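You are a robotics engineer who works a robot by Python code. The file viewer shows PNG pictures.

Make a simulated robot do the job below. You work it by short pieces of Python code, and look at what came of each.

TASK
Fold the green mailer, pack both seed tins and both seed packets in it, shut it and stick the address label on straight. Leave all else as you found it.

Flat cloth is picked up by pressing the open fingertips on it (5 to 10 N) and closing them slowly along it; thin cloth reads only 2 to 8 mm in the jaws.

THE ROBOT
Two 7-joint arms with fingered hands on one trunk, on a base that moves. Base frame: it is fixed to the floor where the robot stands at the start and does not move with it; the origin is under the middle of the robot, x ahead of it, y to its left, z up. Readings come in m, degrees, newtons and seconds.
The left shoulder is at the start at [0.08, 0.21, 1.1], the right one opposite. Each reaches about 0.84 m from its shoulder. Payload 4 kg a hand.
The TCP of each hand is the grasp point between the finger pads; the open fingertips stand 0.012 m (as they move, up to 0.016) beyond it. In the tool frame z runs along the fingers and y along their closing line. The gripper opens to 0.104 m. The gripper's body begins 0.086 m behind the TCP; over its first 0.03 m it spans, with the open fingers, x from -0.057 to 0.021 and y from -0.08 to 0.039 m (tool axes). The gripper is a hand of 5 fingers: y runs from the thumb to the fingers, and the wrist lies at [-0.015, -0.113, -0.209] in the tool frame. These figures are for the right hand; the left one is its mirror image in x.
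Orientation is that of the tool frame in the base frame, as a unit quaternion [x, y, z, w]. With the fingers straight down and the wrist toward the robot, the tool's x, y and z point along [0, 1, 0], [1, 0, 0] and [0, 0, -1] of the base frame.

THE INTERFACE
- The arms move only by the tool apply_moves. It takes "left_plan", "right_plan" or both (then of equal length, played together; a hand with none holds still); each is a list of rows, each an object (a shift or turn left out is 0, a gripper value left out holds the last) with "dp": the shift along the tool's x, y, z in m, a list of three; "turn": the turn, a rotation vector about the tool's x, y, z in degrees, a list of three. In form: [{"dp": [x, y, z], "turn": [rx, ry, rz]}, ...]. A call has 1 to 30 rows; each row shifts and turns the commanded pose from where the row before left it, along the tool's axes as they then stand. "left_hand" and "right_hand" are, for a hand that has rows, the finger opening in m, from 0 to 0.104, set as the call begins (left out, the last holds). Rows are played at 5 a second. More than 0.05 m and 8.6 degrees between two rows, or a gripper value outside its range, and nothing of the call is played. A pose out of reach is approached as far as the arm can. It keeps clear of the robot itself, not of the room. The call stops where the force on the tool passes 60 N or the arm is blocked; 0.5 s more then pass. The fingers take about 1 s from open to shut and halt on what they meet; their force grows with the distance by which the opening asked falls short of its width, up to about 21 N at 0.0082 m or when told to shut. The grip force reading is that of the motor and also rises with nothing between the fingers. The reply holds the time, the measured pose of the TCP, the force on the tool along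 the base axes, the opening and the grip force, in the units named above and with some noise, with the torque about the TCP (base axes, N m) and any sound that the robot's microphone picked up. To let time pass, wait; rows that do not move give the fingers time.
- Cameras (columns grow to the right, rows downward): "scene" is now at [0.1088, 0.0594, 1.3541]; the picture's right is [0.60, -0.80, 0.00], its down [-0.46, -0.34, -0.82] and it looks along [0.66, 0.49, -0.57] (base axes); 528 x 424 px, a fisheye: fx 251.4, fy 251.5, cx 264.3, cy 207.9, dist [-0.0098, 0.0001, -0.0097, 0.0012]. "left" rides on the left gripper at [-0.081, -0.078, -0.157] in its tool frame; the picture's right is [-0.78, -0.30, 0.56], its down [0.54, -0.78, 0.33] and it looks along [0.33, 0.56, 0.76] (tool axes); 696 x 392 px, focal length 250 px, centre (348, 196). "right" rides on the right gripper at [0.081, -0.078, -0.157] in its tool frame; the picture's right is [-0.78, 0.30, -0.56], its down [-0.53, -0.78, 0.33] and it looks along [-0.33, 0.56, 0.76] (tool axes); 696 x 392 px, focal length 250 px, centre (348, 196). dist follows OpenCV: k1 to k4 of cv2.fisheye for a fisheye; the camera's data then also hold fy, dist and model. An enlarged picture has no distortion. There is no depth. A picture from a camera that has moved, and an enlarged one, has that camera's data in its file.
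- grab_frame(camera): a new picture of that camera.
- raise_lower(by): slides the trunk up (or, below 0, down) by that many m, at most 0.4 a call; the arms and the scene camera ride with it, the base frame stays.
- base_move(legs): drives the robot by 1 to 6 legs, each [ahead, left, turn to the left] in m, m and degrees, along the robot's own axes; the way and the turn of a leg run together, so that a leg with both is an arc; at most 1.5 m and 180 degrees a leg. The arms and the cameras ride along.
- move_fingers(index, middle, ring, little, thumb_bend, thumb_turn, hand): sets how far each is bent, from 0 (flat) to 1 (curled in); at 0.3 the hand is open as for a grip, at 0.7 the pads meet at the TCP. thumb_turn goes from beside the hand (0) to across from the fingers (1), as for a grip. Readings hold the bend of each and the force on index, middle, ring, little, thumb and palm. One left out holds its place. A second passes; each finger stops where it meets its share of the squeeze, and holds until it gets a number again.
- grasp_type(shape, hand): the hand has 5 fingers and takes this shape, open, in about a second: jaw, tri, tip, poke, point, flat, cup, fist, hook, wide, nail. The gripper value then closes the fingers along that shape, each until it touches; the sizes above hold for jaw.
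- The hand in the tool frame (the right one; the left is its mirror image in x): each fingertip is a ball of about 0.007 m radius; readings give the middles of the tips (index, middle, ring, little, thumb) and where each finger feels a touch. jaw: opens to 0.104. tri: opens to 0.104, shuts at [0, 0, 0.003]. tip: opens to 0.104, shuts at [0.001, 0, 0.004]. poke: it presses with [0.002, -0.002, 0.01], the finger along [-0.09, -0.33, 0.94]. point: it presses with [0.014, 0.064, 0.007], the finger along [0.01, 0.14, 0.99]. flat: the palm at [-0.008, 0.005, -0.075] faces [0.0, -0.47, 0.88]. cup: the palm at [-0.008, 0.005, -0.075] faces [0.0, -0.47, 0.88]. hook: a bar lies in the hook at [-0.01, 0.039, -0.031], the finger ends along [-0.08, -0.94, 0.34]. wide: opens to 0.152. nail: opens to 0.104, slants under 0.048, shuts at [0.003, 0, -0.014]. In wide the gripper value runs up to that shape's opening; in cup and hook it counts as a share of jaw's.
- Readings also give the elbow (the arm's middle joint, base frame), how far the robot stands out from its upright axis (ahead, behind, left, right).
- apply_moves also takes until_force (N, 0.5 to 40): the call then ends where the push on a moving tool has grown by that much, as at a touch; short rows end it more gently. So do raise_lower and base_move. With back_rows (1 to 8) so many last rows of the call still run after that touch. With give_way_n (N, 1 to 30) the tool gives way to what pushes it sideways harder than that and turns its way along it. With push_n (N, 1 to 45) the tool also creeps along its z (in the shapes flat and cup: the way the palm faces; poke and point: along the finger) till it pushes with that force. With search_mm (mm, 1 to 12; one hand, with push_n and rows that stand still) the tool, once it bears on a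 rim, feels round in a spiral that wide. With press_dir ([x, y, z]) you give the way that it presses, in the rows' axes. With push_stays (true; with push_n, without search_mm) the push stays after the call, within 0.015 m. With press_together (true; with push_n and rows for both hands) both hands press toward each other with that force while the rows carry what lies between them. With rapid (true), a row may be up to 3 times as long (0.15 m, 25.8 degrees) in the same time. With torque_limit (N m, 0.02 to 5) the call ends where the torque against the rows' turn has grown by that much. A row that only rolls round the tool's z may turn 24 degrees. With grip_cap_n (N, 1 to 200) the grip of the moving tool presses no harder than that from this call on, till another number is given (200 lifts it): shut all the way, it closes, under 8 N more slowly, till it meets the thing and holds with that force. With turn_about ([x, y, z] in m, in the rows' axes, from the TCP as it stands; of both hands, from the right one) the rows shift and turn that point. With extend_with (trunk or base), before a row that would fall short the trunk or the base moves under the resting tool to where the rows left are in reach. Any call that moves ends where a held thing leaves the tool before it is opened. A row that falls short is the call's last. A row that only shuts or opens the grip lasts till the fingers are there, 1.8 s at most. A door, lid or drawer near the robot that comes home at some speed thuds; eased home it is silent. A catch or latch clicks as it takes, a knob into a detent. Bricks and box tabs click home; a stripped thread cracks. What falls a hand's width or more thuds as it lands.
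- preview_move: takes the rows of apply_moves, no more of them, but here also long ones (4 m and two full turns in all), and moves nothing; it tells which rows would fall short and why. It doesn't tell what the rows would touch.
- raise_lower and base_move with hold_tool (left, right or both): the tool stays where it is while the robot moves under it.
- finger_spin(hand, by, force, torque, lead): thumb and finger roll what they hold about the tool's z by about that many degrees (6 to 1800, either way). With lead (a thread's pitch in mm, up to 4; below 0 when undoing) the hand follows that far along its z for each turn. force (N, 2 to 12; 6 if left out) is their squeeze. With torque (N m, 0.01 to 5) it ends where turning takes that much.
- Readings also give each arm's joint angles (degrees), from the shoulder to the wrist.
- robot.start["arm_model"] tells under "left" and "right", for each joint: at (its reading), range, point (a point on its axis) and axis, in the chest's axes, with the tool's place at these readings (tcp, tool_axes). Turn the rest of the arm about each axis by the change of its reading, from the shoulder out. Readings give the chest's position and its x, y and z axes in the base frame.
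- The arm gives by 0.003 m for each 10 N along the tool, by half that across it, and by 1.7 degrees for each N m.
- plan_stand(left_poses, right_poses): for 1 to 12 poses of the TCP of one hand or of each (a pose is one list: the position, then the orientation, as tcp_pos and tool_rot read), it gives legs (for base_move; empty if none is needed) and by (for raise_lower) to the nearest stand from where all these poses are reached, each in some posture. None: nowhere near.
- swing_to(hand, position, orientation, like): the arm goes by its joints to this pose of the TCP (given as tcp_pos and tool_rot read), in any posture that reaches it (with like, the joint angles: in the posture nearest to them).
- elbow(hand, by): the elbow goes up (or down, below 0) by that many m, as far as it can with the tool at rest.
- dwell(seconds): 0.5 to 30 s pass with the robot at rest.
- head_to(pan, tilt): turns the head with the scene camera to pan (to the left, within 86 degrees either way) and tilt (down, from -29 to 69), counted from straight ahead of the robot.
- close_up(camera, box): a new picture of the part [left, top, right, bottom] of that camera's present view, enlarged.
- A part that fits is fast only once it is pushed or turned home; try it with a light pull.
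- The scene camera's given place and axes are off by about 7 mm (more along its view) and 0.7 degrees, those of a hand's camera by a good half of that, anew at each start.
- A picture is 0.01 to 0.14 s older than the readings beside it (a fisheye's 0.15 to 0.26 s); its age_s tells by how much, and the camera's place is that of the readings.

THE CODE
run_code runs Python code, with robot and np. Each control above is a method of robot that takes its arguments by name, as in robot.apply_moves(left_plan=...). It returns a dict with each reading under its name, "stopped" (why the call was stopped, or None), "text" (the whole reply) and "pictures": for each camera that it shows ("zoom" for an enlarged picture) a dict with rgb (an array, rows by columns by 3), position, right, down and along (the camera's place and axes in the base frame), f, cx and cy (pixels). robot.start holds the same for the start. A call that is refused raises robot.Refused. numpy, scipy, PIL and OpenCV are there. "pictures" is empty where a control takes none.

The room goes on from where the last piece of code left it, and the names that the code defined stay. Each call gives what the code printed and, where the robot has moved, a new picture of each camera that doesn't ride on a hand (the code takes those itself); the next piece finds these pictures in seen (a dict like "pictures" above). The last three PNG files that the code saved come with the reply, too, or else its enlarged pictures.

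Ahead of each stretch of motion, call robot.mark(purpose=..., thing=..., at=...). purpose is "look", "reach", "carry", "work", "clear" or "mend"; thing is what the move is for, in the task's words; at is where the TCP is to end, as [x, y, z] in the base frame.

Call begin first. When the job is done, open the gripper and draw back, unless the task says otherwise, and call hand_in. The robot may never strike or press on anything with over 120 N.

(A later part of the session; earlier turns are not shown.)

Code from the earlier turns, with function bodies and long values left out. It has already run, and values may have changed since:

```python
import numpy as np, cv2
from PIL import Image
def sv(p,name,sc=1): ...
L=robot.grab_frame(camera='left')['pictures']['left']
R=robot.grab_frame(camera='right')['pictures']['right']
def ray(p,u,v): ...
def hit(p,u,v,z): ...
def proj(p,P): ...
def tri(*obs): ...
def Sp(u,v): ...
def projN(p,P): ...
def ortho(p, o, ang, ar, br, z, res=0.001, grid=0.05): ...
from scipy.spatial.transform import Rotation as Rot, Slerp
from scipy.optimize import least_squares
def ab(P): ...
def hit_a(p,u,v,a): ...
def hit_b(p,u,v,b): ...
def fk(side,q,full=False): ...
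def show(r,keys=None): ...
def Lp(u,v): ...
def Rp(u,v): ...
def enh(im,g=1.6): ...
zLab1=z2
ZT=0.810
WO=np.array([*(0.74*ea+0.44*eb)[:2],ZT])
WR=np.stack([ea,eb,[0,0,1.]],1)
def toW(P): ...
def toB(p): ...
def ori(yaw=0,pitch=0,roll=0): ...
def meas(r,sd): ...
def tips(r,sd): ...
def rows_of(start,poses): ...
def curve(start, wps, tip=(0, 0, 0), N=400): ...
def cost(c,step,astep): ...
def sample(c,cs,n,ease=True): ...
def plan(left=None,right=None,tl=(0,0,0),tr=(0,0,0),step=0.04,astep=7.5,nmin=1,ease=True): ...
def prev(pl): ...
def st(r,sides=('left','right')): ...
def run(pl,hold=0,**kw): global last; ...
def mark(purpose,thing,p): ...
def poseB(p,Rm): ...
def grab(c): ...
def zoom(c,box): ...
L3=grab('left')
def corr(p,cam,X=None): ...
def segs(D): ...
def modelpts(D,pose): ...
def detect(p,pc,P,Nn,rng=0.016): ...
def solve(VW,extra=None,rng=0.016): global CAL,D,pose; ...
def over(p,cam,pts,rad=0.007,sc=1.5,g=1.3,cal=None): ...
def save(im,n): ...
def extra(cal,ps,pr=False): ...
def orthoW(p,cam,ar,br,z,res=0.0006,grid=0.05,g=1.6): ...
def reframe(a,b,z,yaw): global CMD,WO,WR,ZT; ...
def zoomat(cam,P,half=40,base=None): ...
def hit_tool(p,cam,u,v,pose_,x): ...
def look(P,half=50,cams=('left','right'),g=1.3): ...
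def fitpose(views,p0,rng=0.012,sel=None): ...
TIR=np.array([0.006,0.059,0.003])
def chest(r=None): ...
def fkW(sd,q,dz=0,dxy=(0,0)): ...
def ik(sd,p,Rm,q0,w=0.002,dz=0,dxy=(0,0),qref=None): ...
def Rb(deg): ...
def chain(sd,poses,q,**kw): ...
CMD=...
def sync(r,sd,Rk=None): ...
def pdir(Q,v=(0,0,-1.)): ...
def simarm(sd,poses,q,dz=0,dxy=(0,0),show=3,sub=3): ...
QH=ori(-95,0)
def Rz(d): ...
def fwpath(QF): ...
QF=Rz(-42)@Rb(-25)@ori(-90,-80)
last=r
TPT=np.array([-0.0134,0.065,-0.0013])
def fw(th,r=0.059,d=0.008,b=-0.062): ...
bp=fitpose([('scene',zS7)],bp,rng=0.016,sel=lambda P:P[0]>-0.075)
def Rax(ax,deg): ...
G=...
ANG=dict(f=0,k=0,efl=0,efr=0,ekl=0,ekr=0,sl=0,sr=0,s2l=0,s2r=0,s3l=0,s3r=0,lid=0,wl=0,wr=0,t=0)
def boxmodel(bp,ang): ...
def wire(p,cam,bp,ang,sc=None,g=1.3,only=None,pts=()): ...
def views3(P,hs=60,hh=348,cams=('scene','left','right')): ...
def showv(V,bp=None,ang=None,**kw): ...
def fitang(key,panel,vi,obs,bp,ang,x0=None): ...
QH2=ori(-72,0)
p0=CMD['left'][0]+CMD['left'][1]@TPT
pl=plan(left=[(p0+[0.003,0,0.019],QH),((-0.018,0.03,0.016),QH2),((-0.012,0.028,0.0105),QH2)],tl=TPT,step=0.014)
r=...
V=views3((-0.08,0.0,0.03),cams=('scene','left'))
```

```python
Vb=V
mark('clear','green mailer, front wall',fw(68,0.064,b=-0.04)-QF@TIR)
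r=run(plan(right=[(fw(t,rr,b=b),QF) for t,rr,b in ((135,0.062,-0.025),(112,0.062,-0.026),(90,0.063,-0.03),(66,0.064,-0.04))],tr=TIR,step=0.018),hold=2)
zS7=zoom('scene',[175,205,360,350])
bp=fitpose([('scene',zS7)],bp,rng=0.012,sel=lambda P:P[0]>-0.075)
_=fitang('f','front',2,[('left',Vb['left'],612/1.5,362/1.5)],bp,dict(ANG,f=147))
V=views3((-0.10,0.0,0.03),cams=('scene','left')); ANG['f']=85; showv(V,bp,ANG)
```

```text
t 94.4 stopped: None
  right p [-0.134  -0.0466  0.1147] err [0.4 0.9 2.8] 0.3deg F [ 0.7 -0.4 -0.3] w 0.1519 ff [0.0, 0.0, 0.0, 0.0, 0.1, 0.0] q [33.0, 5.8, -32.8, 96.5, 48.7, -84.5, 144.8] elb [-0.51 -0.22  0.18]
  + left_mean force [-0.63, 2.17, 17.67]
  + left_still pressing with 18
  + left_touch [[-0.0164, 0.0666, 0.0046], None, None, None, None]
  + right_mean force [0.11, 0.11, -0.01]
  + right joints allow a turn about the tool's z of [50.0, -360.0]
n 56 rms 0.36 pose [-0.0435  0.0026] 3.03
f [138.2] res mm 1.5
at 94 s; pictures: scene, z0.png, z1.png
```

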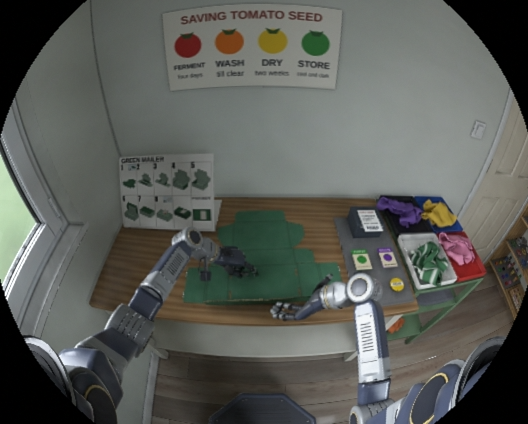

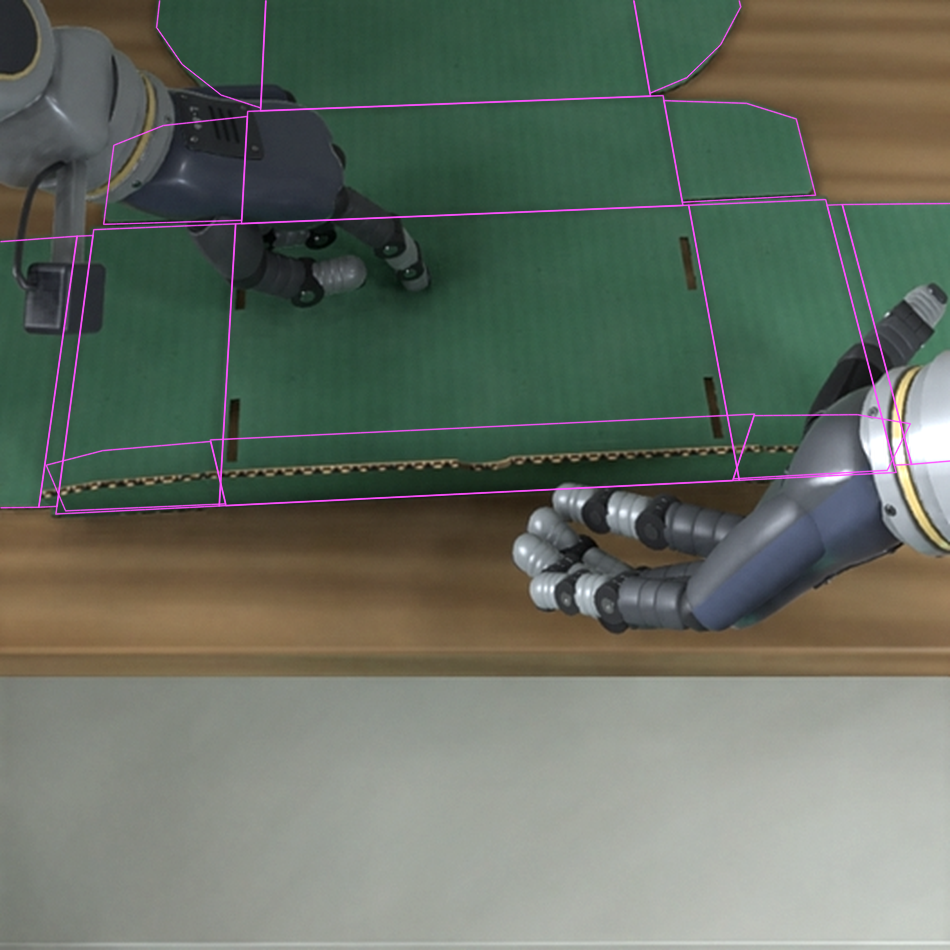

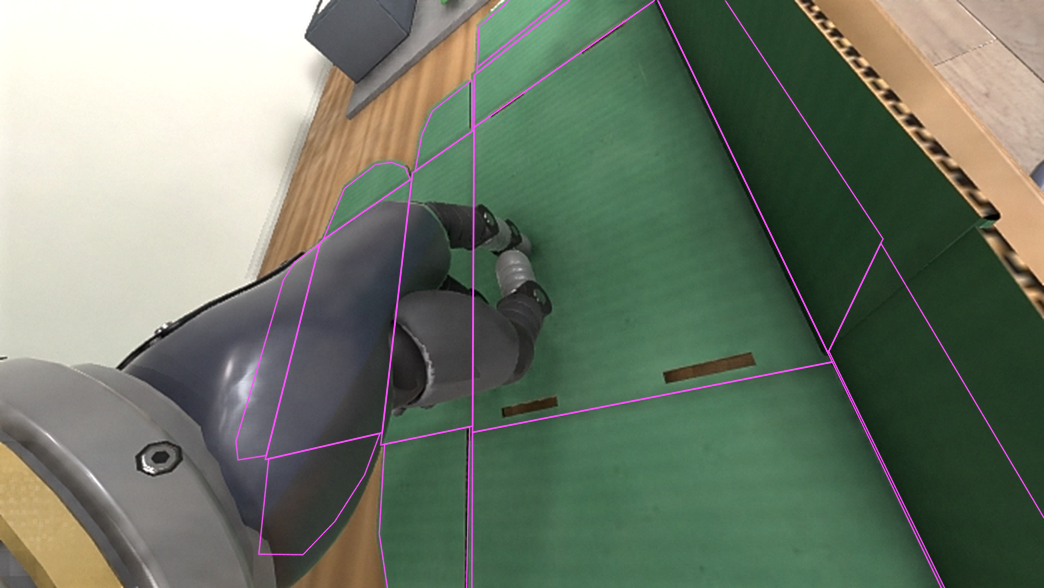

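```python
ANG['f']=fitang('f','front',2,[('left',V['left'],984/1.5,222/1.5)],bp,dict(ANG,f=74))
def bx(a,b,z=0.): return np.array([bp[0],bp[1],0])+Rz(np.degrees(bp[3]))@np.array([a,b,z])
def bo(yaw=0,pitch=0,roll=0): return ori(yaw+np.degrees(bp[3]),pitch,roll)
TFR=np.array([0.0123,0.096,-0.0248])   # right index, flat
TIL=np.array([-0.006,0.058,0.003])
CMD['right']=(meas(last,'right')[0],QF)
FW=0.09
QB=bo(78,6)
pre=bx(0.135,-0.215,0.07)
pl=plan(right=[(CMD['right'][0]+[-0.005,-0.04,0.035],QF),((-0.13,-0.23,0.17),ori(-70,-45)),((-0.08,-0.27,0.15),ori(0,-10)),(pre-QB@TFR-[FW,0,0],QB)],
        left=[(CMD['left'][0]+[0,0,0.03],QH2),(CMD['left'][0]+[-0.03,0,0.09],QH2),(bx(-0.088,0.035,0.10)-bo(-85)@TIL,bo(-85))])
qr=simarm('right',pl['right'],last['right_joint angles'],show=5); ql=simarm('left',pl['left'],last['left_joint angles'],show=30)
print('after drive')
def seq(sd,q,poses,dxy,tip,show=4):
    sv_=CMD[sd]; CMD[sd]=fkW(sd,q,0,dxy)[:2]
    p=plan(**{sd:poses,'t'+sd[0]:tip})[sd]; CMD[sd]=sv_
    return simarm(sd,p,q,dxy=dxy,show=show)
def kw_(th,r=0.068,d=0.009,b=-0.098):
    t=np.radians(th); return bx(0.0745+r*np.cos(t)+d*np.sin(t),b,0.001+r*np.sin(t)-d*np.cos(t))
seq('right',qr,[(bx(0.125,-0.2,0.012),QB),(bx(0.14,-0.098,0.012),QB),(kw_(45),bo(84,6)),(kw_(90),bo(92,6)),(kw_(135),bo(92,6))],(FW,0),TFR,show=2)
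ql=seq('left',ql,[(bx(-0.092,0.035,0.075),bo(-85)),(bx(-0.13,0.035,0.02),bo(-85)),(bx(-0.09,0.03,0.1),bo(-80)),(bx(-0.005,-0.015,0.07),bo(-35,18)),(bx(-0.005,-0.015,0.008),bo(-35,18))],(FW,0),TIL,show=3)
```

```text
f [74.5] res mm 1.5
4 [  40.   23.  -31.   94.   53. -108.  128.] e0.000 elb [-0.45 -0.28  0.19] wr [-0.18 -0.3   0.33]
9 [  44.   41.  -42.   85.   50. -115.  100.] e0.004 elb [-0.4  -0.34  0.24] wr [-0.13 -0.32  0.38]
14 [  47.   49.  -55.   87.   44. -110.   72.] e0.000 elb [-0.38 -0.38  0.27] wr [-0.13 -0.29  0.4 ]
19 [ 52.  50. -64.  91.  40. -95.  42.] e0.000 elb [-0.4  -0.39  0.28] wr [-0.14 -0.28  0.39]
24 [ 59.  50. -70.  88.  47. -75.   4.] e0.000 elb [-0.42 -0.41  0.28] wr [-0.15 -0.31  0.36]
29 [ 51.  54. -64.  59.  77. -69. -54.] e0.000 elb [-0.39 -0.4   0.29] wr [-0.09 -0.39  0.3 ]
34 [  15.   73.  -52.    2.   98.  -83. -125.] e0.015 elb [-0.25 -0.3   0.37] wr [ 0.04 -0.35  0.3 ]
29 [ 31.  36. -49.  79.  59. -84. -58.] e0.000 elb [-0.38  0.31  0.23] wr [-0.12  0.21  0.31]
34 [ 33.  32. -51.  85.  58. -86. -59.] e0.000 elb [-0.4   0.31  0.22] wr [-0.14  0.21  0.31]
after drive
1 [  13.   73.  -51.    2.   99.  -84. -133.] e0.015 elb [-0.16 -0.29  0.38] wr [ 0.13 -0.33  0.31]
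3 [  12.   72.  -51.    2.   99.  -83. -137.] e0.015 elb [-0.16 -0.28  0.37] wr [ 0.13 -0.32  0.29]
5 [  12.   68.  -51.    2.   99.  -79. -131.] e0.015 elb [-0.17 -0.28  0.35] wr [ 0.12 -0.31  0.26]
7 [   7.   65.  -50.    2.  100.  -73. -122.] e0.015 elb [-0.17 -0.25  0.34] wr [ 0.11 -0.27  0.23]
9 [  19.   61.  -57.   15.   94.  -82. -111.] e0.000 elb [-0.19 -0.3   0.32] wr [ 0.09 -0.32  0.23]
11 [  33.   50.  -62.   40.   88.  -81. -102.] e0.000 elb [-0.25 -0.34  0.28] wr [ 0.04 -0.32  0.22]
2 [ 49.  10. -57. 102.  44. -93. -65.] e0.000 elb [-0.41  0.26  0.18] wr [-0.14  0.21  0.29]
5 [ 56.  -2. -58. 106.  35. -95. -72.] e0.000 elb [-0.45  0.21  0.18] wr [-0.17  0.2   0.27]
8 [ 55.   0. -59. 109.  35. -85. -56.] e0.000 elb [-0.45  0.22  0.18] wr [-0.17  0.2   0.3 ]
11 [ 55. -15. -57. 107.  24. -63. -52.] e0.000 elb [-0.49  0.15  0.19] wr [-0.2   0.16  0.25]
14 [ 51. -26. -49.  96.  26. -39. -59.] e0.000 elb [-0.53  0.11  0.21] wr [-0.23  0.13  0.18]
15 [ 50. -24. -48.  92.  29. -36. -61.] e0.000 elb [-0.53  0.12  0.21] wr [-0.23  0.13  0.16]
at 94 s; pictures: none, as the robot has not moved
```

```python
CH=None
def chest(r=None):
    if CH is not None: return CH
    r=r or last; return np.array(r['chest position']),np.array(r['chest axes']).T
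def standCH(a,b,phi,z=None):
    P=toB((a,b,0)); P[2]=z or last['chest position'][2]; return P,WR@Rz(phi)
def standnow():
    x,y,h=last['robot x, y, heading']; p=toW([x,y,ZT]); return p[0],p[1],h-np.degrees(np.arctan2(WR[1,0],WR[0,0]))
def ride(pose_,s0,s1):
    Rr=Rz(s1[2]-s0[2]); return (np.array([s1[0],s1[1],0])+Rr@(pose_[0]-[s0[0],s0[1],0]),Rr@pose_[1])
def inrobot(P,s_): return (Rz(-s_[2])@(np.array(P)-[s_[0],s_[1],0])).round(2)
def seq(sd,q,poses,tip,s_,show=4):
    sv_=CMD[sd]; CMD[sd]=fkW(sd,q)[:2]
    p=plan(**{sd:poses,'t'+sd[0]:tip})[sd]; CMD[sd]=sv_
    for j in range(0,len(p),show):
        q=simarm(sd,p[j:j+show],q,show=0); P,T,pts=fkW(sd,q); print('  ',q.round(0),'e%.3f'%np.linalg.norm(P-p[j:j+show][-1][0]),'elb(robot)',inrobot(pts[3],s_),'wr',inrobot(pts[5],s_))
    return q
s0=standnow(); s1=(-0.515,-0.18,22.); print(s0)
QB=bo(72,6)
hr=ride((bx(0.125,-0.22,0.11)-QB@TFR,QB),s1,s0); hl=ride((bx(-0.088,0.035,0.11)-bo(-70)@TIL,bo(-70)),s1,s0); print(hr[0],hl[0])
pl=plan(right=[(CMD['right'][0]+[-0.005,-0.04,0.035],QF),((-0.13,-0.22,0.15),ori(-70,-45)),((-0.12,-0.27,0.14),ori(0,-10)),hr],
        left=[(CMD['left'][0]+[0,0,0.03],QH2),(CMD['left'][0]+[-0.03,0,0.09],QH2),hl])
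qr=simarm('right',pl['right'],last['right_joint angles'],show=8); ql=simarm('left',pl['left'],last['left_joint angles'],show=30)
CH=standCH(*s1); print('after drive')
seq('right',qr,[(bx(0.125,-0.2,0.012),QB),(bx(0.14,-0.098,0.012),QB),(kw_(45),bo(80,6)),(kw_(90),bo(90,6)),(kw_(135),bo(90,6))],TFR,s1,show=3)
print('left'); seq('left',ql,[(bx(-0.092,0.035,0.075),bo(-70)),(bx(-0.13,0.035,0.02),bo(-70)),(bx(-0.09,0.03,0.1),bo(-65)),(bx(-0.005,-0.015,0.07),bo(-30,18)),(bx(-0.005,-0.015,0.008),bo(-30,18))],TIL,s1,show=3)
CH=None
```

```text
(np.float64(-0.5994517537542035), np.float64(0.004349473717106693), np.float64(-0.3182591904454988))
[-0.09509511 -0.33602776  0.07530112] [-0.16015554  0.11443368  0.113     ]
7 [  41.   32.  -36.   87.   49. -113.  109.] e0.000 elb [-0.42 -0.31  0.21] wr [-0.15 -0.31  0.35]
15 [  46.   44.  -54.   89.   37. -108.   63.] e0.000 elb [-0.39 -0.36  0.25] wr [-0.14 -0.28  0.38]
23 [ 67.  40. -71. 100.  37. -81.   8.] e0.000 elb [-0.46 -0.39  0.24] wr [-0.2  -0.3   0.36]
30 [ 68.  45. -66.  67.  80. -72. -71.] e0.000 elb [-0.46 -0.41  0.26] wr [-0.16 -0.45  0.27]
29 [ 38.  32. -51.  87.  61. -93. -65.] e0.000 elb [-0.41  0.32  0.22] wr [-0.14  0.23  0.32]
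30 [ 38.  32. -52.  88.  61. -94. -66.] e0.000 elb [-0.41  0.32  0.22] wr [-0.15  0.23  0.32]
after drive
   [ 61.  40. -65.  51.  82. -63. -84.] e0.000 elb(robot) [ 0.15 -0.38  0.24] wr [ 0.44 -0.44  0.18]
   [ 44.  42. -65.  48.  83. -54. -75.] e0.000 elb(robot) [ 0.21 -0.36  0.25] wr [ 0.5  -0.35  0.18]
   [ 54.  41. -70.  65.  81. -69. -77.] e0.000 elb(robot) [ 0.18 -0.38  0.25] wr [ 0.47 -0.34  0.23]
   [ 58.  38. -72.  68.  78. -68. -76.] e0.000 elb(robot) [ 0.16 -0.37  0.24] wr [ 0.46 -0.33  0.22]
left
   [ 48.  19. -56.  85.  52. -89. -80.] e0.000 elb(robot) [0.12 0.28 0.19] wr [0.42 0.24 0.24]
   [ 42.  26. -52.  92.  56. -89. -62.] e0.000 elb(robot) [0.16 0.3  0.2 ] wr [0.43 0.22 0.31]
   [ 40.  14. -51.  93.  48. -68. -53.] e0.000 elb(robot) [0.11 0.26 0.18] wr [0.4  0.19 0.26]
   [ 41.   2. -50.  85.  46. -48. -58.] e0.000 elb(robot) [0.07 0.22 0.18] wr [0.36 0.17 0.18]
   [ 40.   2. -50.  81.  48. -45. -62.] e0.000 elb(robot) [0.07 0.22 0.18] wr [0.36 0.17 0.16]
at 94 s; pictures: none, as the robot has not moved
```

```python
def leg(s0,s1):
    d=(Rz(-s0[2])@np.array([s1[0]-s0[0],s1[1]-s0[1],0]))[:2]; th=np.radians(s1[2]-s0[2])
    v=(Rz(-np.degrees(th)/2)[:2,:2]@d)/(np.sinc(th/2/np.pi)); return [float(v[0]),float(v[1]),float(np.degrees(th))]
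mark('reach','green mailer, back wall',bx(0.125,-0.22,0.11)-QB@TFR)
r=run(pl)
r=robot.move_fingers(index=0.3,middle=0.3,ring=0.3,little=0.3,thumb_bend=0.15,thumb_turn=0.0,hand='left')
r=robot.move_fingers(index=0.0,middle=0.0,ring=0.0,little=0.0,hand='right')
r=robot.base_move(legs=[leg(s0,s1)]); last=r
CMD={sd:meas(r,sd) for sd in CMD}; st(r); print(standnow())
for sd in CMD: print(r[sd+'_fingertips'],r[sd+'_bend'],tips(r,sd).round(3))
```

```text
t 102.5 stopped: None
  left p [-0.164   0.115   0.1099] err [-3.8  0.6 -3.1] 0.5deg F [ 0.7  0.2 -0.4] w 0.096 ff [0.0, 0.1, 0.0, 0.0, 0.0, 0.1] q [38.9, 30.1, -51.6, 89.8, 59.2, -94.3, -65.7] elb [-0.42  0.31  0.21]
  right p [-0.0961 -0.337   0.0747] err [-1.  -1.  -0.6] 0.1deg F [-0.2 -0.   0.6] w 0.1519 ff [0.0, 0.1, 0.0, 0.1, 0.1, 0.0] q [72.3, 52.4, -79.5, 67.6, 91.6, -65.2, -70.4] elb [-0.46 -0.44  0.29]
  + left joints allow a turn about the tool's z of [140.0, -140.0]
  + right joints allow a turn about the tool's z of [230.0, -110.0]
t 107.3 stopped: None
  left p [-0.153   0.0911  0.1105] err [0. 0. 0.] 0.0deg F [-0.5  0.4 -0.9] w 0.1523 ff [0.1, 0.0, 0.0, 0.0, 0.0, 0.1] q [39.0, 30.1, -51.5, 89.6, 59.5, -94.4, -65.9] elb [-0.46  0.18  0.21]
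  right p [ 0.0852 -0.3004  0.0754] err [0. 0. 0.] 0.0deg F [-0.7  1.1  1. ] w 0.1577 ff [0.1, 0.0, 0.1, 0.1, 0.1, 0.0] q [72.3, 52.4, -79.4, 67.4, 91.7, -65.2, -70.5] elb [-0.22 -0.53  0.29]
(np.float64(-0.5131592353887915), np.float64(-0.1775100909864168), np.float64(22.4817408095545))
[[-0.0062, 0.0577, 0.003], [0.0117, 0.0587, 0.0039], [0.0268, 0.0466, -0.0012], [0.0419, 0.0304, -0.0148], [-0.108, -0.0397, -0.086]] [0.31, 0.31, 0.4, 0.54, 0.16, 0.02] [[-0.136  0.036  0.107]
 [-0.119  0.042  0.107]
 [-0.11   0.059  0.112]
 [-0.103  0.08   0.125]
 [-0.268  0.085  0.196]]
[[0.01, 0.079, -0.0073], [-0.0117, 0.1057, -0.0193], [-0.0334, 0.0981, -0.0246], [-0.0537, 0.0755, -0.0364], [0.1082, -0.04, -0.0853]] [0.15, 0.0, 0.0, 0.0, 0.13, 0.06] [[ 0.095 -0.223  0.091]
 [ 0.123 -0.204  0.106]
 [ 0.142 -0.217  0.11 ]
 [ 0.155 -0.245  0.119]
 [-0.032 -0.32   0.156]]
at 107 s; pictures: scene
```

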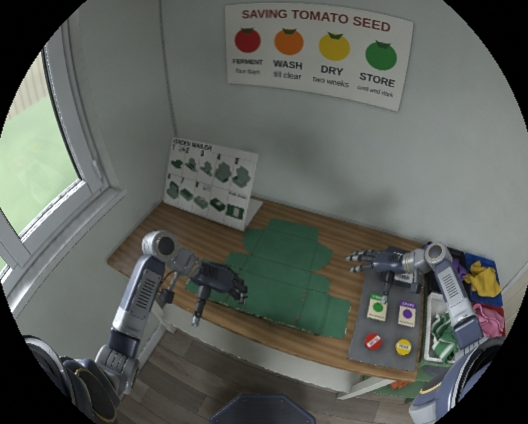

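```python
import json,os
im=Image.open('003_zoom.png'); print(im.info)
```

```text
Traceback (most recent call last):
  File "code58", line 3, in <module>
    im=Image.open('003_zoom.png'); print(im.info)
FileNotFoundError: [Errno 2] No such file or directory: '003_zoom.png'
at 107 s; pictures: none, as the robot has not moved
```

```python
def crop(p,box,sc):
    q=dict(p); im=Image.fromarray(np.asarray(p['rgb']).astype(np.uint8)).crop(box); return np.array(im.resize((im.width*sc,im.height*sc),Image.BICUBIC))
save(enh(crop(L,(280,30,370,120),10),1.4),'z0.png'); save(crop(R,(160,0,260,60),10),'z1.png'); save(enh(crop(L3,(215,10,295,110),9),1.5),'z2.png')
```

```text
at 107 s; pictures: z0.png, z1.png, z2.png
```

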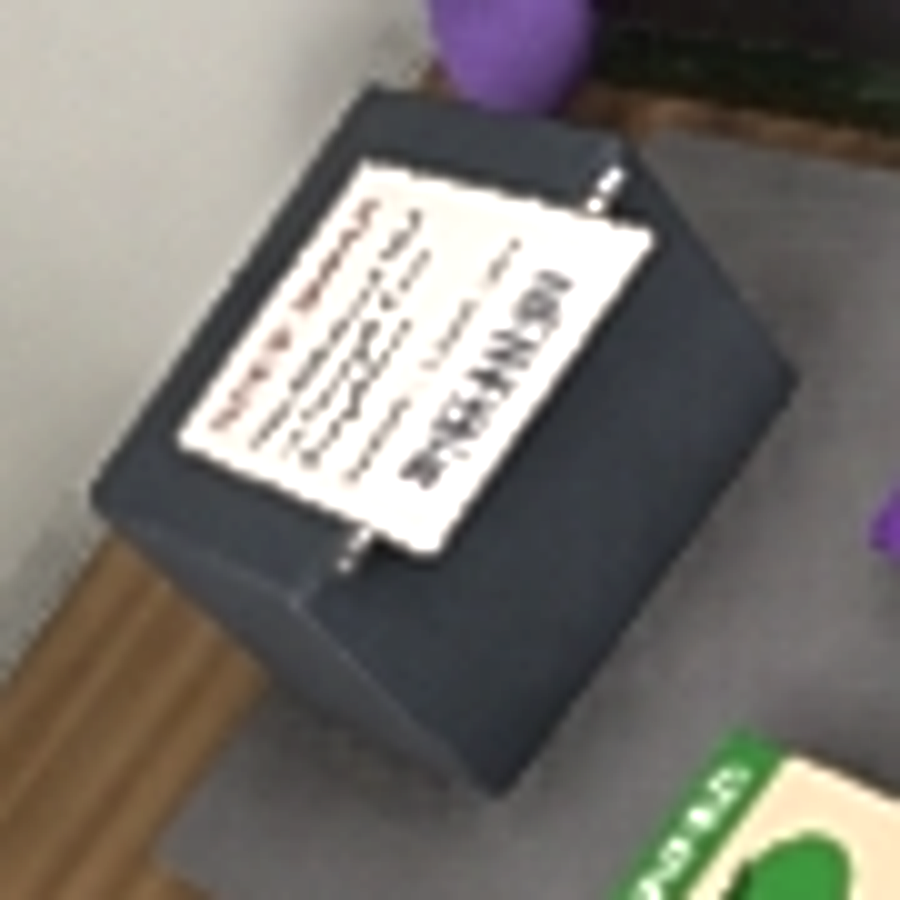

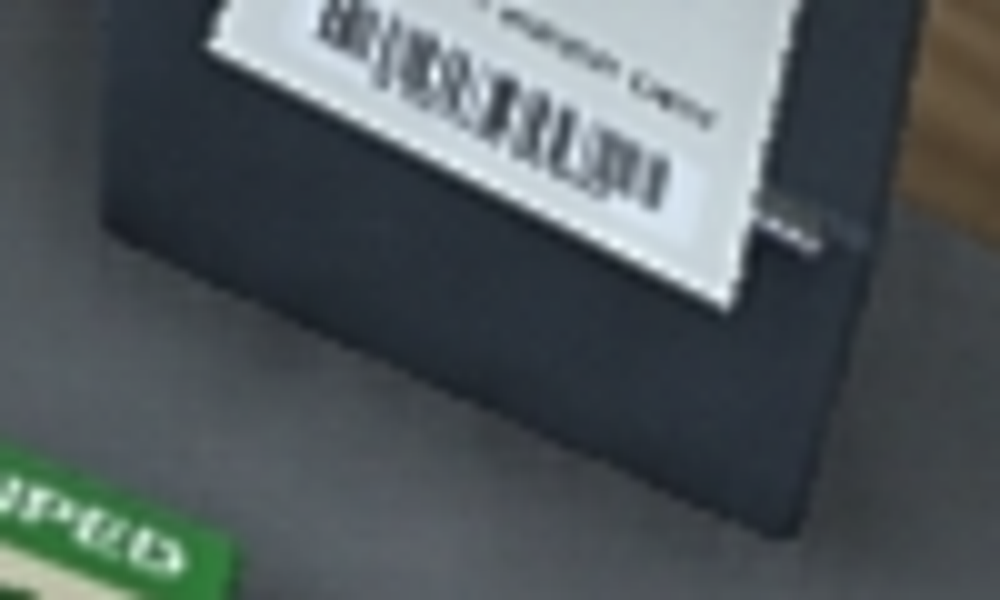

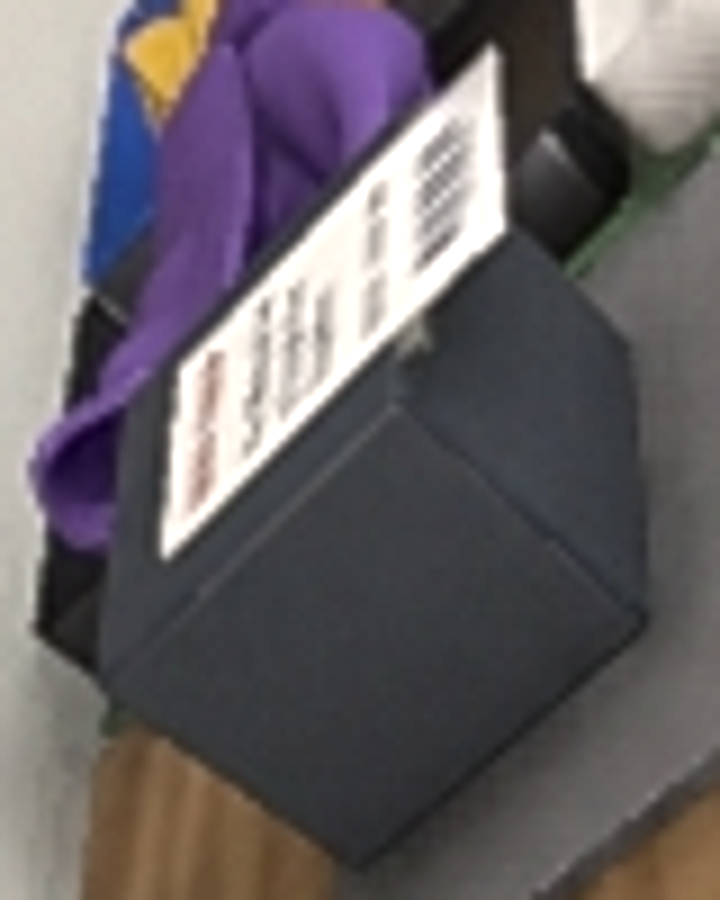

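```python
def triW(*obs):
    X,e=tri(*[(corr(p,c),u,v) for c,p,u,v in obs]); return toW(X),np.round(np.array(e)*1000,1)
oL=lambda u,v:('left',L,280+u/10-.5,30+v/10-.5); oR=lambda u,v:('right',R,160+u/10-.5,v/10-.5); o3=lambda u,v:('left',L3,215+u/9-.5,10+v/9-.5); oS=lambda u,v:('scene',zLab1,u/1.8-.5,v/1.8-.5)
LAB={}
for k,o in dict(TL=[oL(175,440),o3(162,562),oS(251,283)],TR=[oL(362,158),o3(180,365),oS(523,285)],BR=[oL(657,235),oR(731,313),o3(495,42),oS(721,571)],BL=[oL(432,558),oR(205,45),o3(506,230),oS(418,569)],
                hFL=[oL(297,600),o3(395,405),oS(280,478)],hFLb=[oL(497,798),oR(102,228),o3(650,622),oS(195,675)]).items():
    LAB[k],e=triW(*o); print(k,LAB[k].round(4),e)
```

```text
TL [ 0.226  -0.3662  0.0826] [1.3 0.9 2. ]
TR [ 0.2241 -0.4416  0.0844] [1.5 1.1 2.1]
BR [ 0.1114 -0.4437  0.0811] [1.8 1.  0.7 0.9]
BL [ 0.1111 -0.3664  0.081 ] [2.  0.9 0.6 1.6]
hFL [ 0.1476 -0.3463  0.0791] [1.1 0.7 1.6]
hFLb [ 0.1451 -0.3462  0.0091] [2.2 1.  0.5 1.8]
at 107 s; pictures: none, as the robot has not moved
```

```python
def fwi(th,r,d,b=0.035):
    t=np.radians(th); return bx(-0.0745-r*np.cos(t)+d*np.sin(t),b,0.0015+r*np.sin(t)+d*np.cos(t))
TFR=np.array([0.011,0.096,-0.0248])
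QS=bo(-70); QB0=bo(57,6)
mark('reach','green mailer, front wall (to tip the blank)',fwi(74.5,0.079,0.003)-QS@TIL)
r=run(plan(left=[(fwi(74.5,0.080,0.003),QS)],tl=TIL,right=[(bx(0.115,-0.21,0.07),QB0),(bx(0.115,-0.205,0.018),QB0)],tr=TFR,step=0.02))
for sd in CMD: print(r[sd+'_bend'],tips(r,sd).round(3))
mark('work','green mailer, front wall (to tip the blank)',fwi(25,0.06,0.0075)-QS@TIL)
r=run(plan(left=[(fwi(72,0.075,0.004),QS),(fwi(60,0.070,0.007),QS),(fwi(45,0.064,0.0075),QS),(fwi(27,0.060,0.0075),QS)],tl=TIL,step=0.008),hold=1)
V=views3(bx(0.05,-0.03,0.03),hs=75,cams=('scene','right')); showv(V,bp,dict(ANG,f=27))
```

```text
t 109.2 stopped: None
  left p [-0.155   0.0881  0.0814] err [ 0.4 -0.3 -1. ] 0.2deg F [1.2 0.8 0.4] w 0.1523 ff [0.0, 0.1, 0.1, 0.1, 0.0, 0.0] q [40.0, 27.0, -52.5, 87.4, 57.2, -91.8, -69.6] elb [-0.47  0.17  0.2 ]
  right p [ 0.0444 -0.2823 -0.0178] err [-0.9 -0.4 -1.1] 0.3deg F [-0.3 -0.2  0.3] w 0.1621 ff [0.0, 0.1, 0.0, 0.0, 0.0, 0.1] q [83.8, 37.2, -89.9, 72.3, 76.5, -48.4, -61.4] elb [-0.29 -0.51  0.24]
  + left joints allow a turn about the tool's z of [140.0, -150.0]
  + right joints allow a turn about the tool's z of [70.0, -130.0]
[0.31, 0.3, 0.3, 0.33, 0.16, 0.02] [[-0.138  0.033  0.078]
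 [-0.122  0.038  0.077]
 [-0.107  0.044  0.081]
 [-0.094  0.057  0.098]
 [-0.27   0.082  0.167]]
[0.01, 0.0, 0.0, 0.0, 0.13, 0.06] [[ 0.079 -0.196  0.014]
 [ 0.106 -0.199  0.012]
 [ 0.121 -0.216  0.017]
 [ 0.128 -0.245  0.029]
 [-0.073 -0.271  0.063]]
t 111.5 stopped: None
  left p [-0.1872  0.0857  0.0382] err [-0.3 -1.  -0.2] 0.3deg F [0.6 0.5 1.7] w 0.1512 ff [1.7, 0.0, 0.0, 0.0, 0.0, 0.0] q [47.3, 17.5, -54.6, 88.2, 51.0, -91.2, -77.9] elb [-0.51  0.13  0.18]
  + left_touch [[-0.0079, 0.0528, 0.009], None, None, None, None]
  + left joints allow a turn about the tool's z of [140.0, -190.0]
at 112 s; pictures: scene, z0.png, z1.png
```

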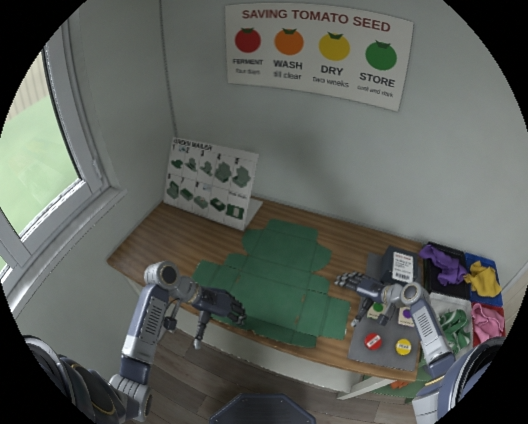

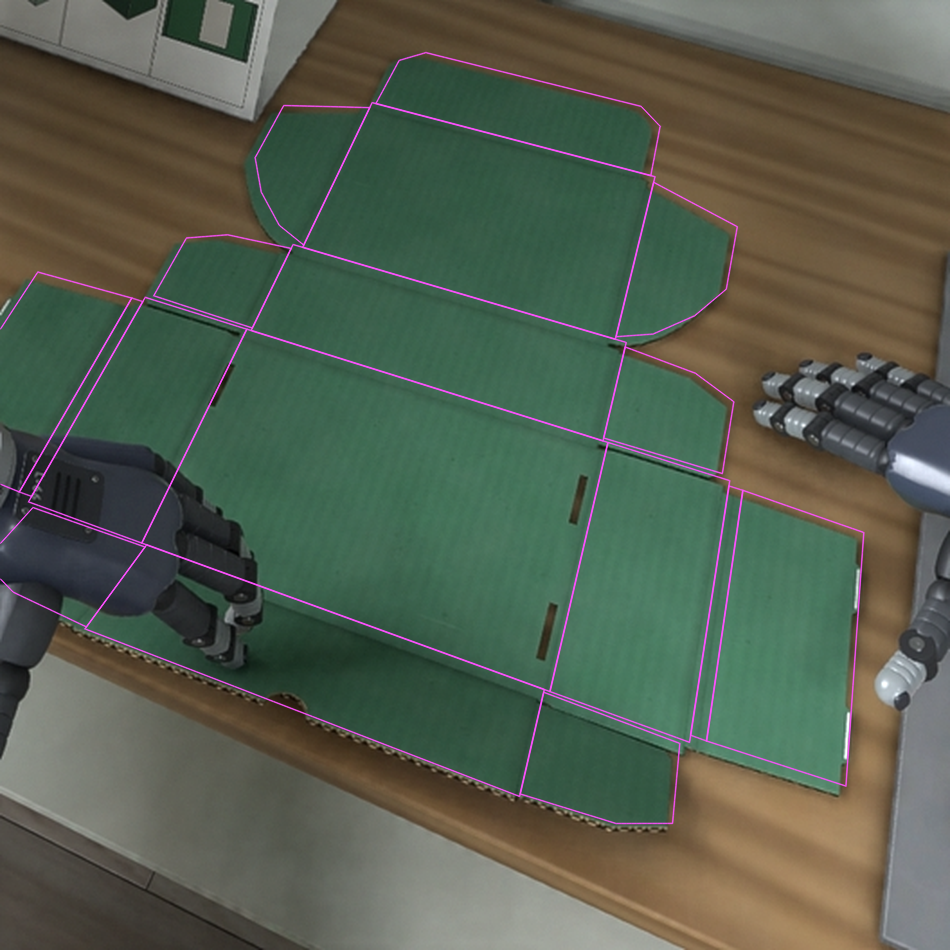

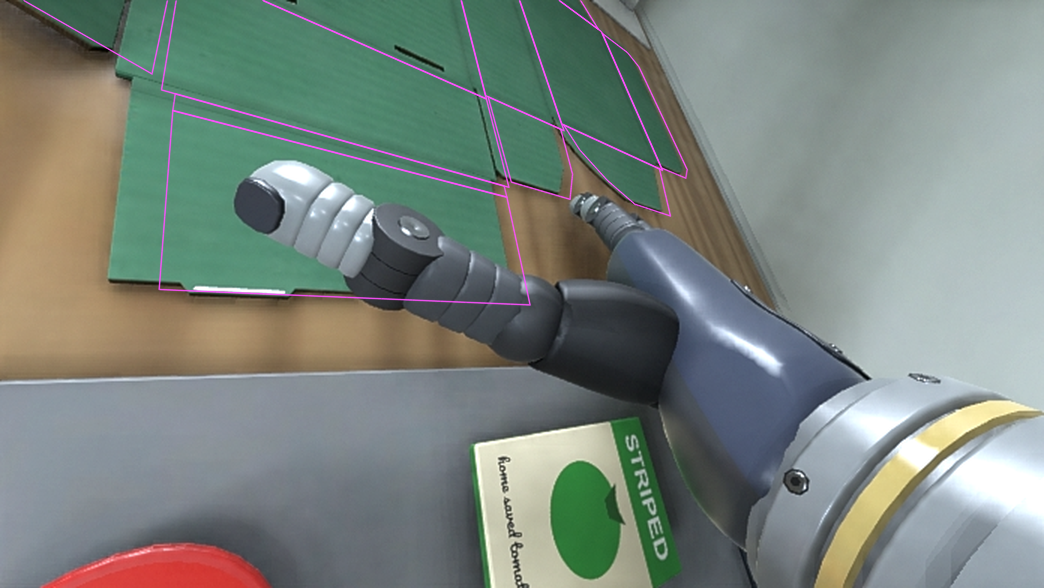

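```python
bp=fitpose([('scene',V['scene']),('right',V['right'])],bp+[-0.006,0.002,0,0],rng=0.012,sel=lambda P:P[0]>-0.075)
print(fitpose([('scene',V['scene'])],bp,rng=0.006,sel=lambda P:P[0]>-0.075))
T=tips(last,'left')[0]; print(T,fwi(8,0.056,0.0075))
r=run(plan(left=[(fwi(20,0.055,0.0075),QS),(fwi(7,0.055,0.0075),QS)],tl=TIL,step=0.005),hold=2)
V=views3(bx(0.05,-0.03,0.03),hs=75,cams=('scene','right')); showv(V,bp,dict(ANG,f=8))
```

```text
n 74 rms 1.19 pose [-0.051   0.0052] 3.23
n 58 rms 0.32 pose [-0.0507  0.0051] 3.31
[-0.05068479  0.00510127  0.0015      0.05776905]
[-0.17100752  0.03457536  0.03433453] [-0.18170765  0.03286741  0.0167207 ]
t 113.6 stopped: None
  left p [-0.1991  0.0877  0.0192] err [-0.9 -0.9  0.6] 0.3deg F [ 0.5 -0.7  2.3] w 0.1507 ff [0.4, 1.7, 0.0, 0.0, 0.1, 0.0] q [50.2, 14.2, -54.7, 86.9, 48.6, -90.6, -82.6] elb [-0.51  0.11  0.18]
  + left_mean force [0.87, -0.21, 2.36]
  + left_touch [[-0.0094, 0.0563, 0.0094], [0.007, 0.0621, 0.0119], None, None, None]
  + right_mean force [-0.04, 0.1, -0.35]
  + left joints allow a turn about the tool's z of [140.0, -80.0]
at 114 s; pictures: scene, z0.png, z1.png
```

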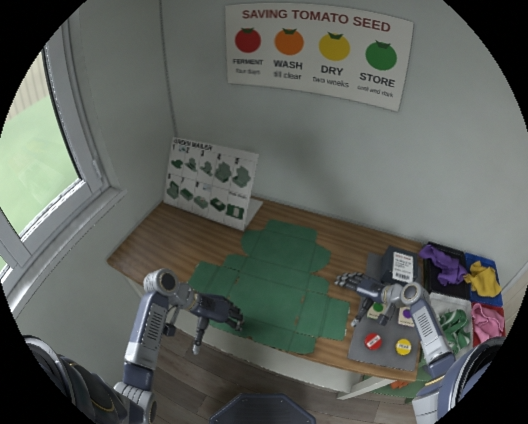

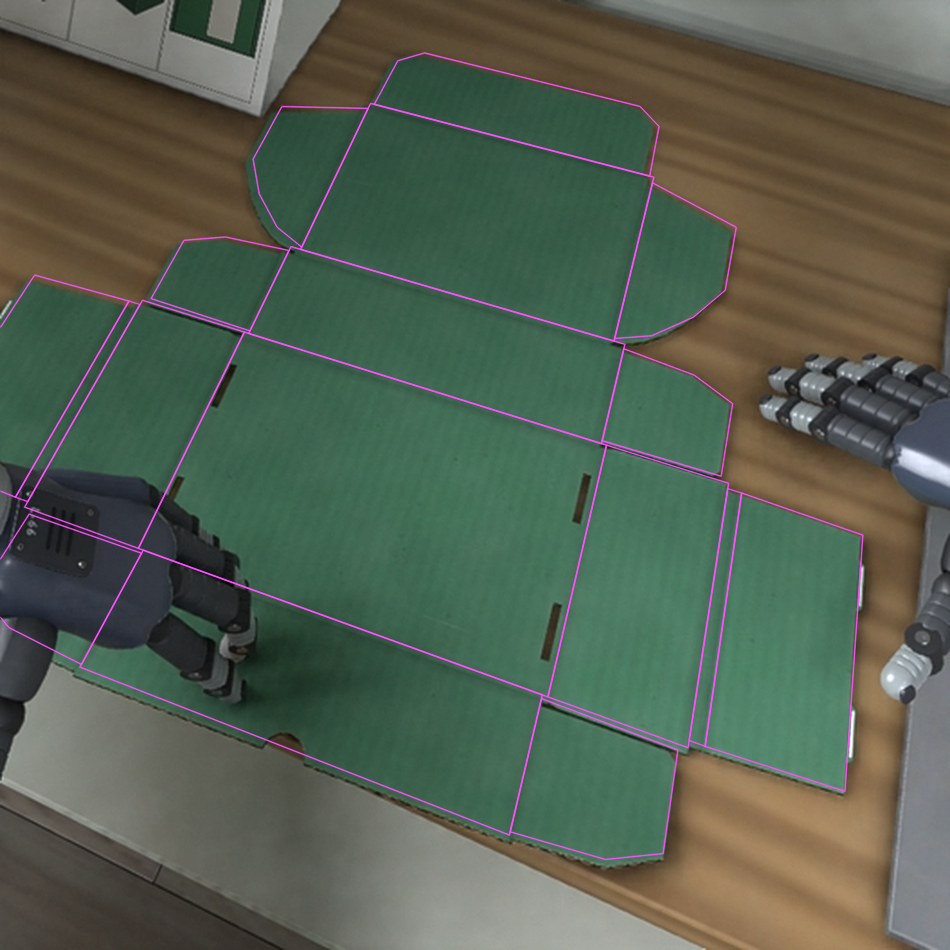

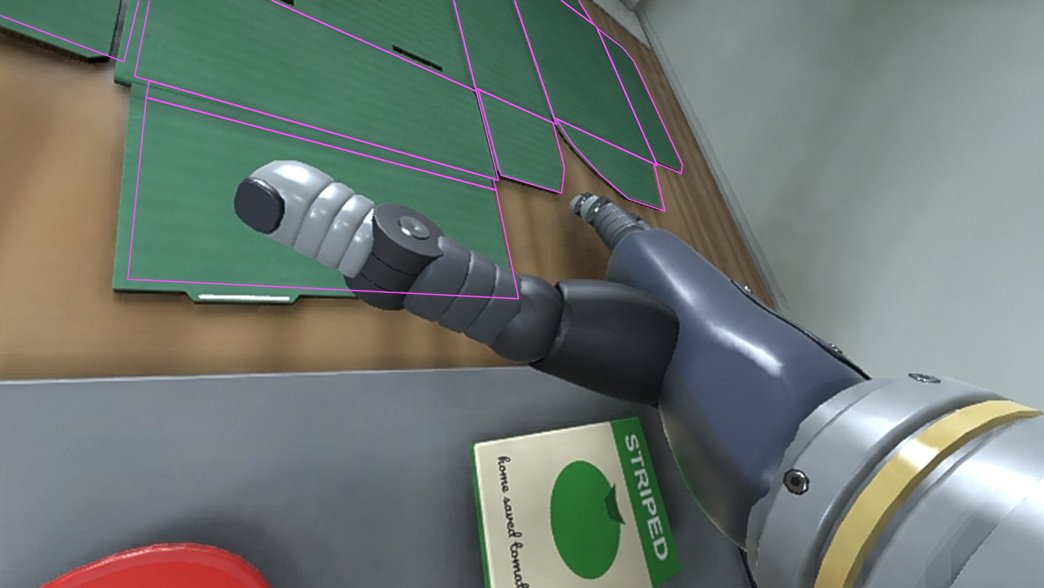

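```python
bp=fitpose([('scene',V['scene'])],bp,rng=0.008,sel=lambda P:P[0]>-0.075)
QT=bo(-45,0,14)
mark('mend','green mailer (hook the front wall to pull it)',bx(-0.066,-0.03,0.012)-QT@TIL)
r=run(plan(left=[(fwi(25,0.052,0.009,0.03),QS),(fwi(50,0.045,0.011,0.015),bo(-60,0,6)),(bx(-0.072,-0.02,0.032),bo(-50,0,12)),(bx(-0.063,-0.03,0.0135),QT)],tl=TIL,step=0.012),hold=1)
print(tips(r,'left').round(3))
V=views3(bx(-0.05,-0.03,0.03),hs=60,cams=('scene','right')); showv(V,bp,dict(ANG,f=45))
```

```text
n 58 rms 0.4 pose [-0.055   0.0054] 3.7
t 116.5 stopped: None
  left p [-0.1561  0.0132  0.0171] err [ 0.1 -0.3 -0.8] 0.1deg F [ 0.6 -0.1  0.9] w 0.1523 ff [0.0, 0.0, 0.0, 0.1, 0.0, 0.1] q [48.3, -10.7, -59.0, 99.8, 15.9, -63.2, -64.2] elb [-0.56 -0.01  0.18]
  + left joints allow a turn about the tool's z of [200.0, -10.0]
[[-0.116 -0.029  0.013]
 [-0.104 -0.017  0.016]
 [-0.094 -0.007  0.023]
 [-0.09   0.005  0.045]
 [-0.269 -0.055  0.074]]
at 117 s; pictures: scene, z0.png, z1.png
```

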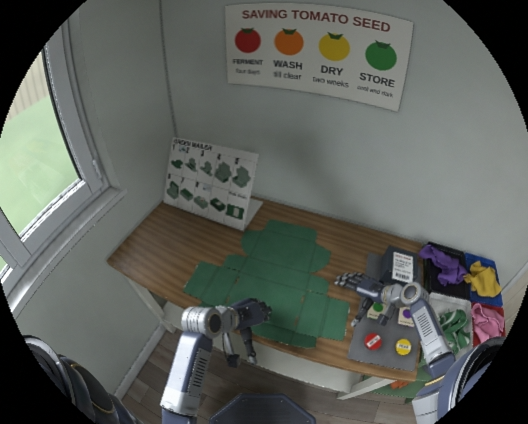

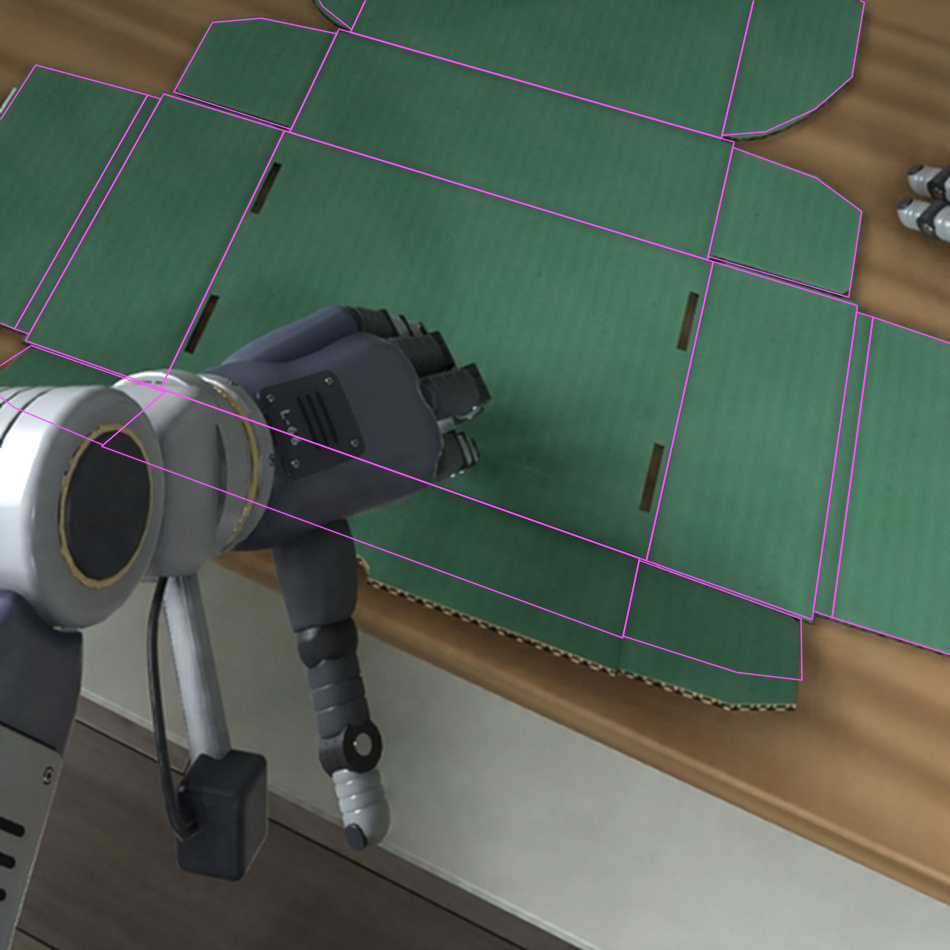

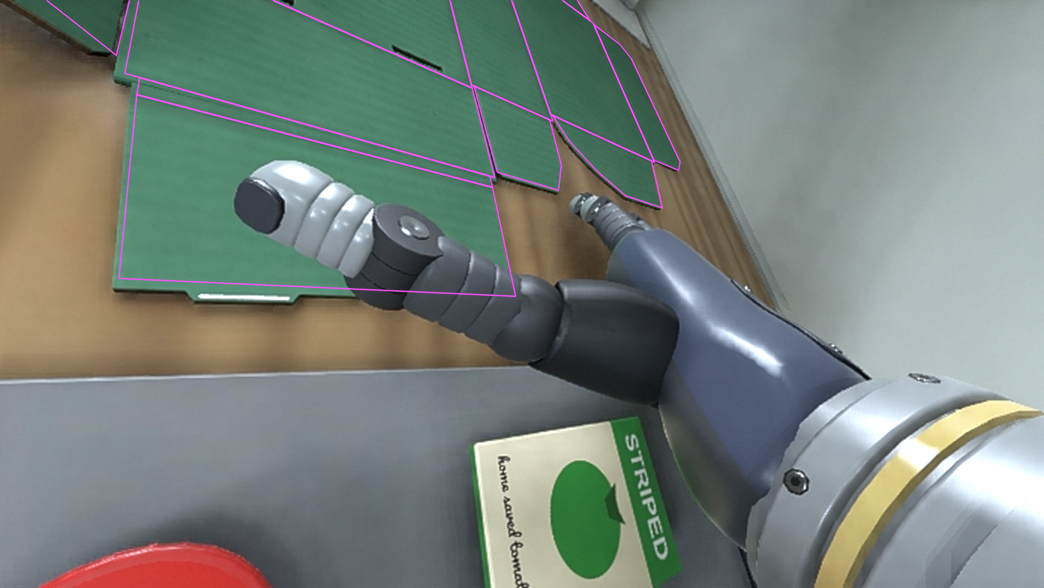

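```python
mark('work','green mailer (pull it to the bench edge)',CMD['left'][0]+[-0.102,0,-0.003])
r=run(plan(left=[(bx(-0.069,-0.03,0.0112),QT)],tl=TIL,nmin=2,ease=False))
print(tips(r,'left')[0])
s0=standnow(); r=robot.base_move(legs=[leg(s0,(s0[0]-0.096,s0[1],s0[2]))]); last=r
CMD={sd:meas(r,sd) for sd in CMD}; st(r); print(standnow(),tips(r,'left')[0],tips(r,'right')[0])
V=views3((-0.10,-0.02,0.02),hs=80,cams=('scene','right'))
bp=fitpose([('scene',V['scene'])],[-0.14,0.005,0.0015,0.04],rng=0.02,sel=lambda P:P[0]>-0.075)
ANG['f']=28; showv(V,bp,ANG)
```

```text
t 117.2 stopped: None
  left p [-0.1626  0.0123  0.0164] err [-0.4 -0.9  0.8] 0.2deg F [ 0.3 -1.1  0.3] w 0.1523 ff [0.1, 0.1, 0.0, 0.1, 0.1, 0.1] q [47.9, -13.0, -56.6, 100.5, 15.6, -63.3, -66.8] elb [-0.56 -0.02  0.19]
  + left joints allow a turn about the tool's z of [200.0, -10.0]
[-0.12250653 -0.02999343  0.01225745]
t 118.9 stopped: None
  left p [-0.2549  0.0125  0.0159] err [0. 0. 0.] 0.0deg F [-0.   0.2 -0.4] w 0.1525 ff [0.1, 0.0, 0.0, 0.1, 0.1, 0.1] q [47.9, -12.6, -57.1, 100.3, 15.3, -63.0, -66.2] elb [-0.66 -0.02  0.19]
  right p [-0.0492 -0.283  -0.0174] err [0. 0. 0.] 0.0deg F [ 0.6 -0.5  0. ] w 0.1626 ff [0.0, 0.0, 0.1, 0.0, 0.0, 0.0] q [83.4, 37.3, -89.7, 72.0, 76.6, -48.4, -61.4] elb [-0.38 -0.51  0.24]
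(np.float64(-0.6102363242258029), np.float64(-0.1772891318703155), np.float64(22.1817408095545)) [-0.21477581 -0.02970748  0.01161772] [-0.01325774 -0.19569488  0.01743715]
n 58 rms 0.42 pose [-0.1445  0.0007] -0.2
at 119 s; pictures: scene, z0.png, z1.png
```

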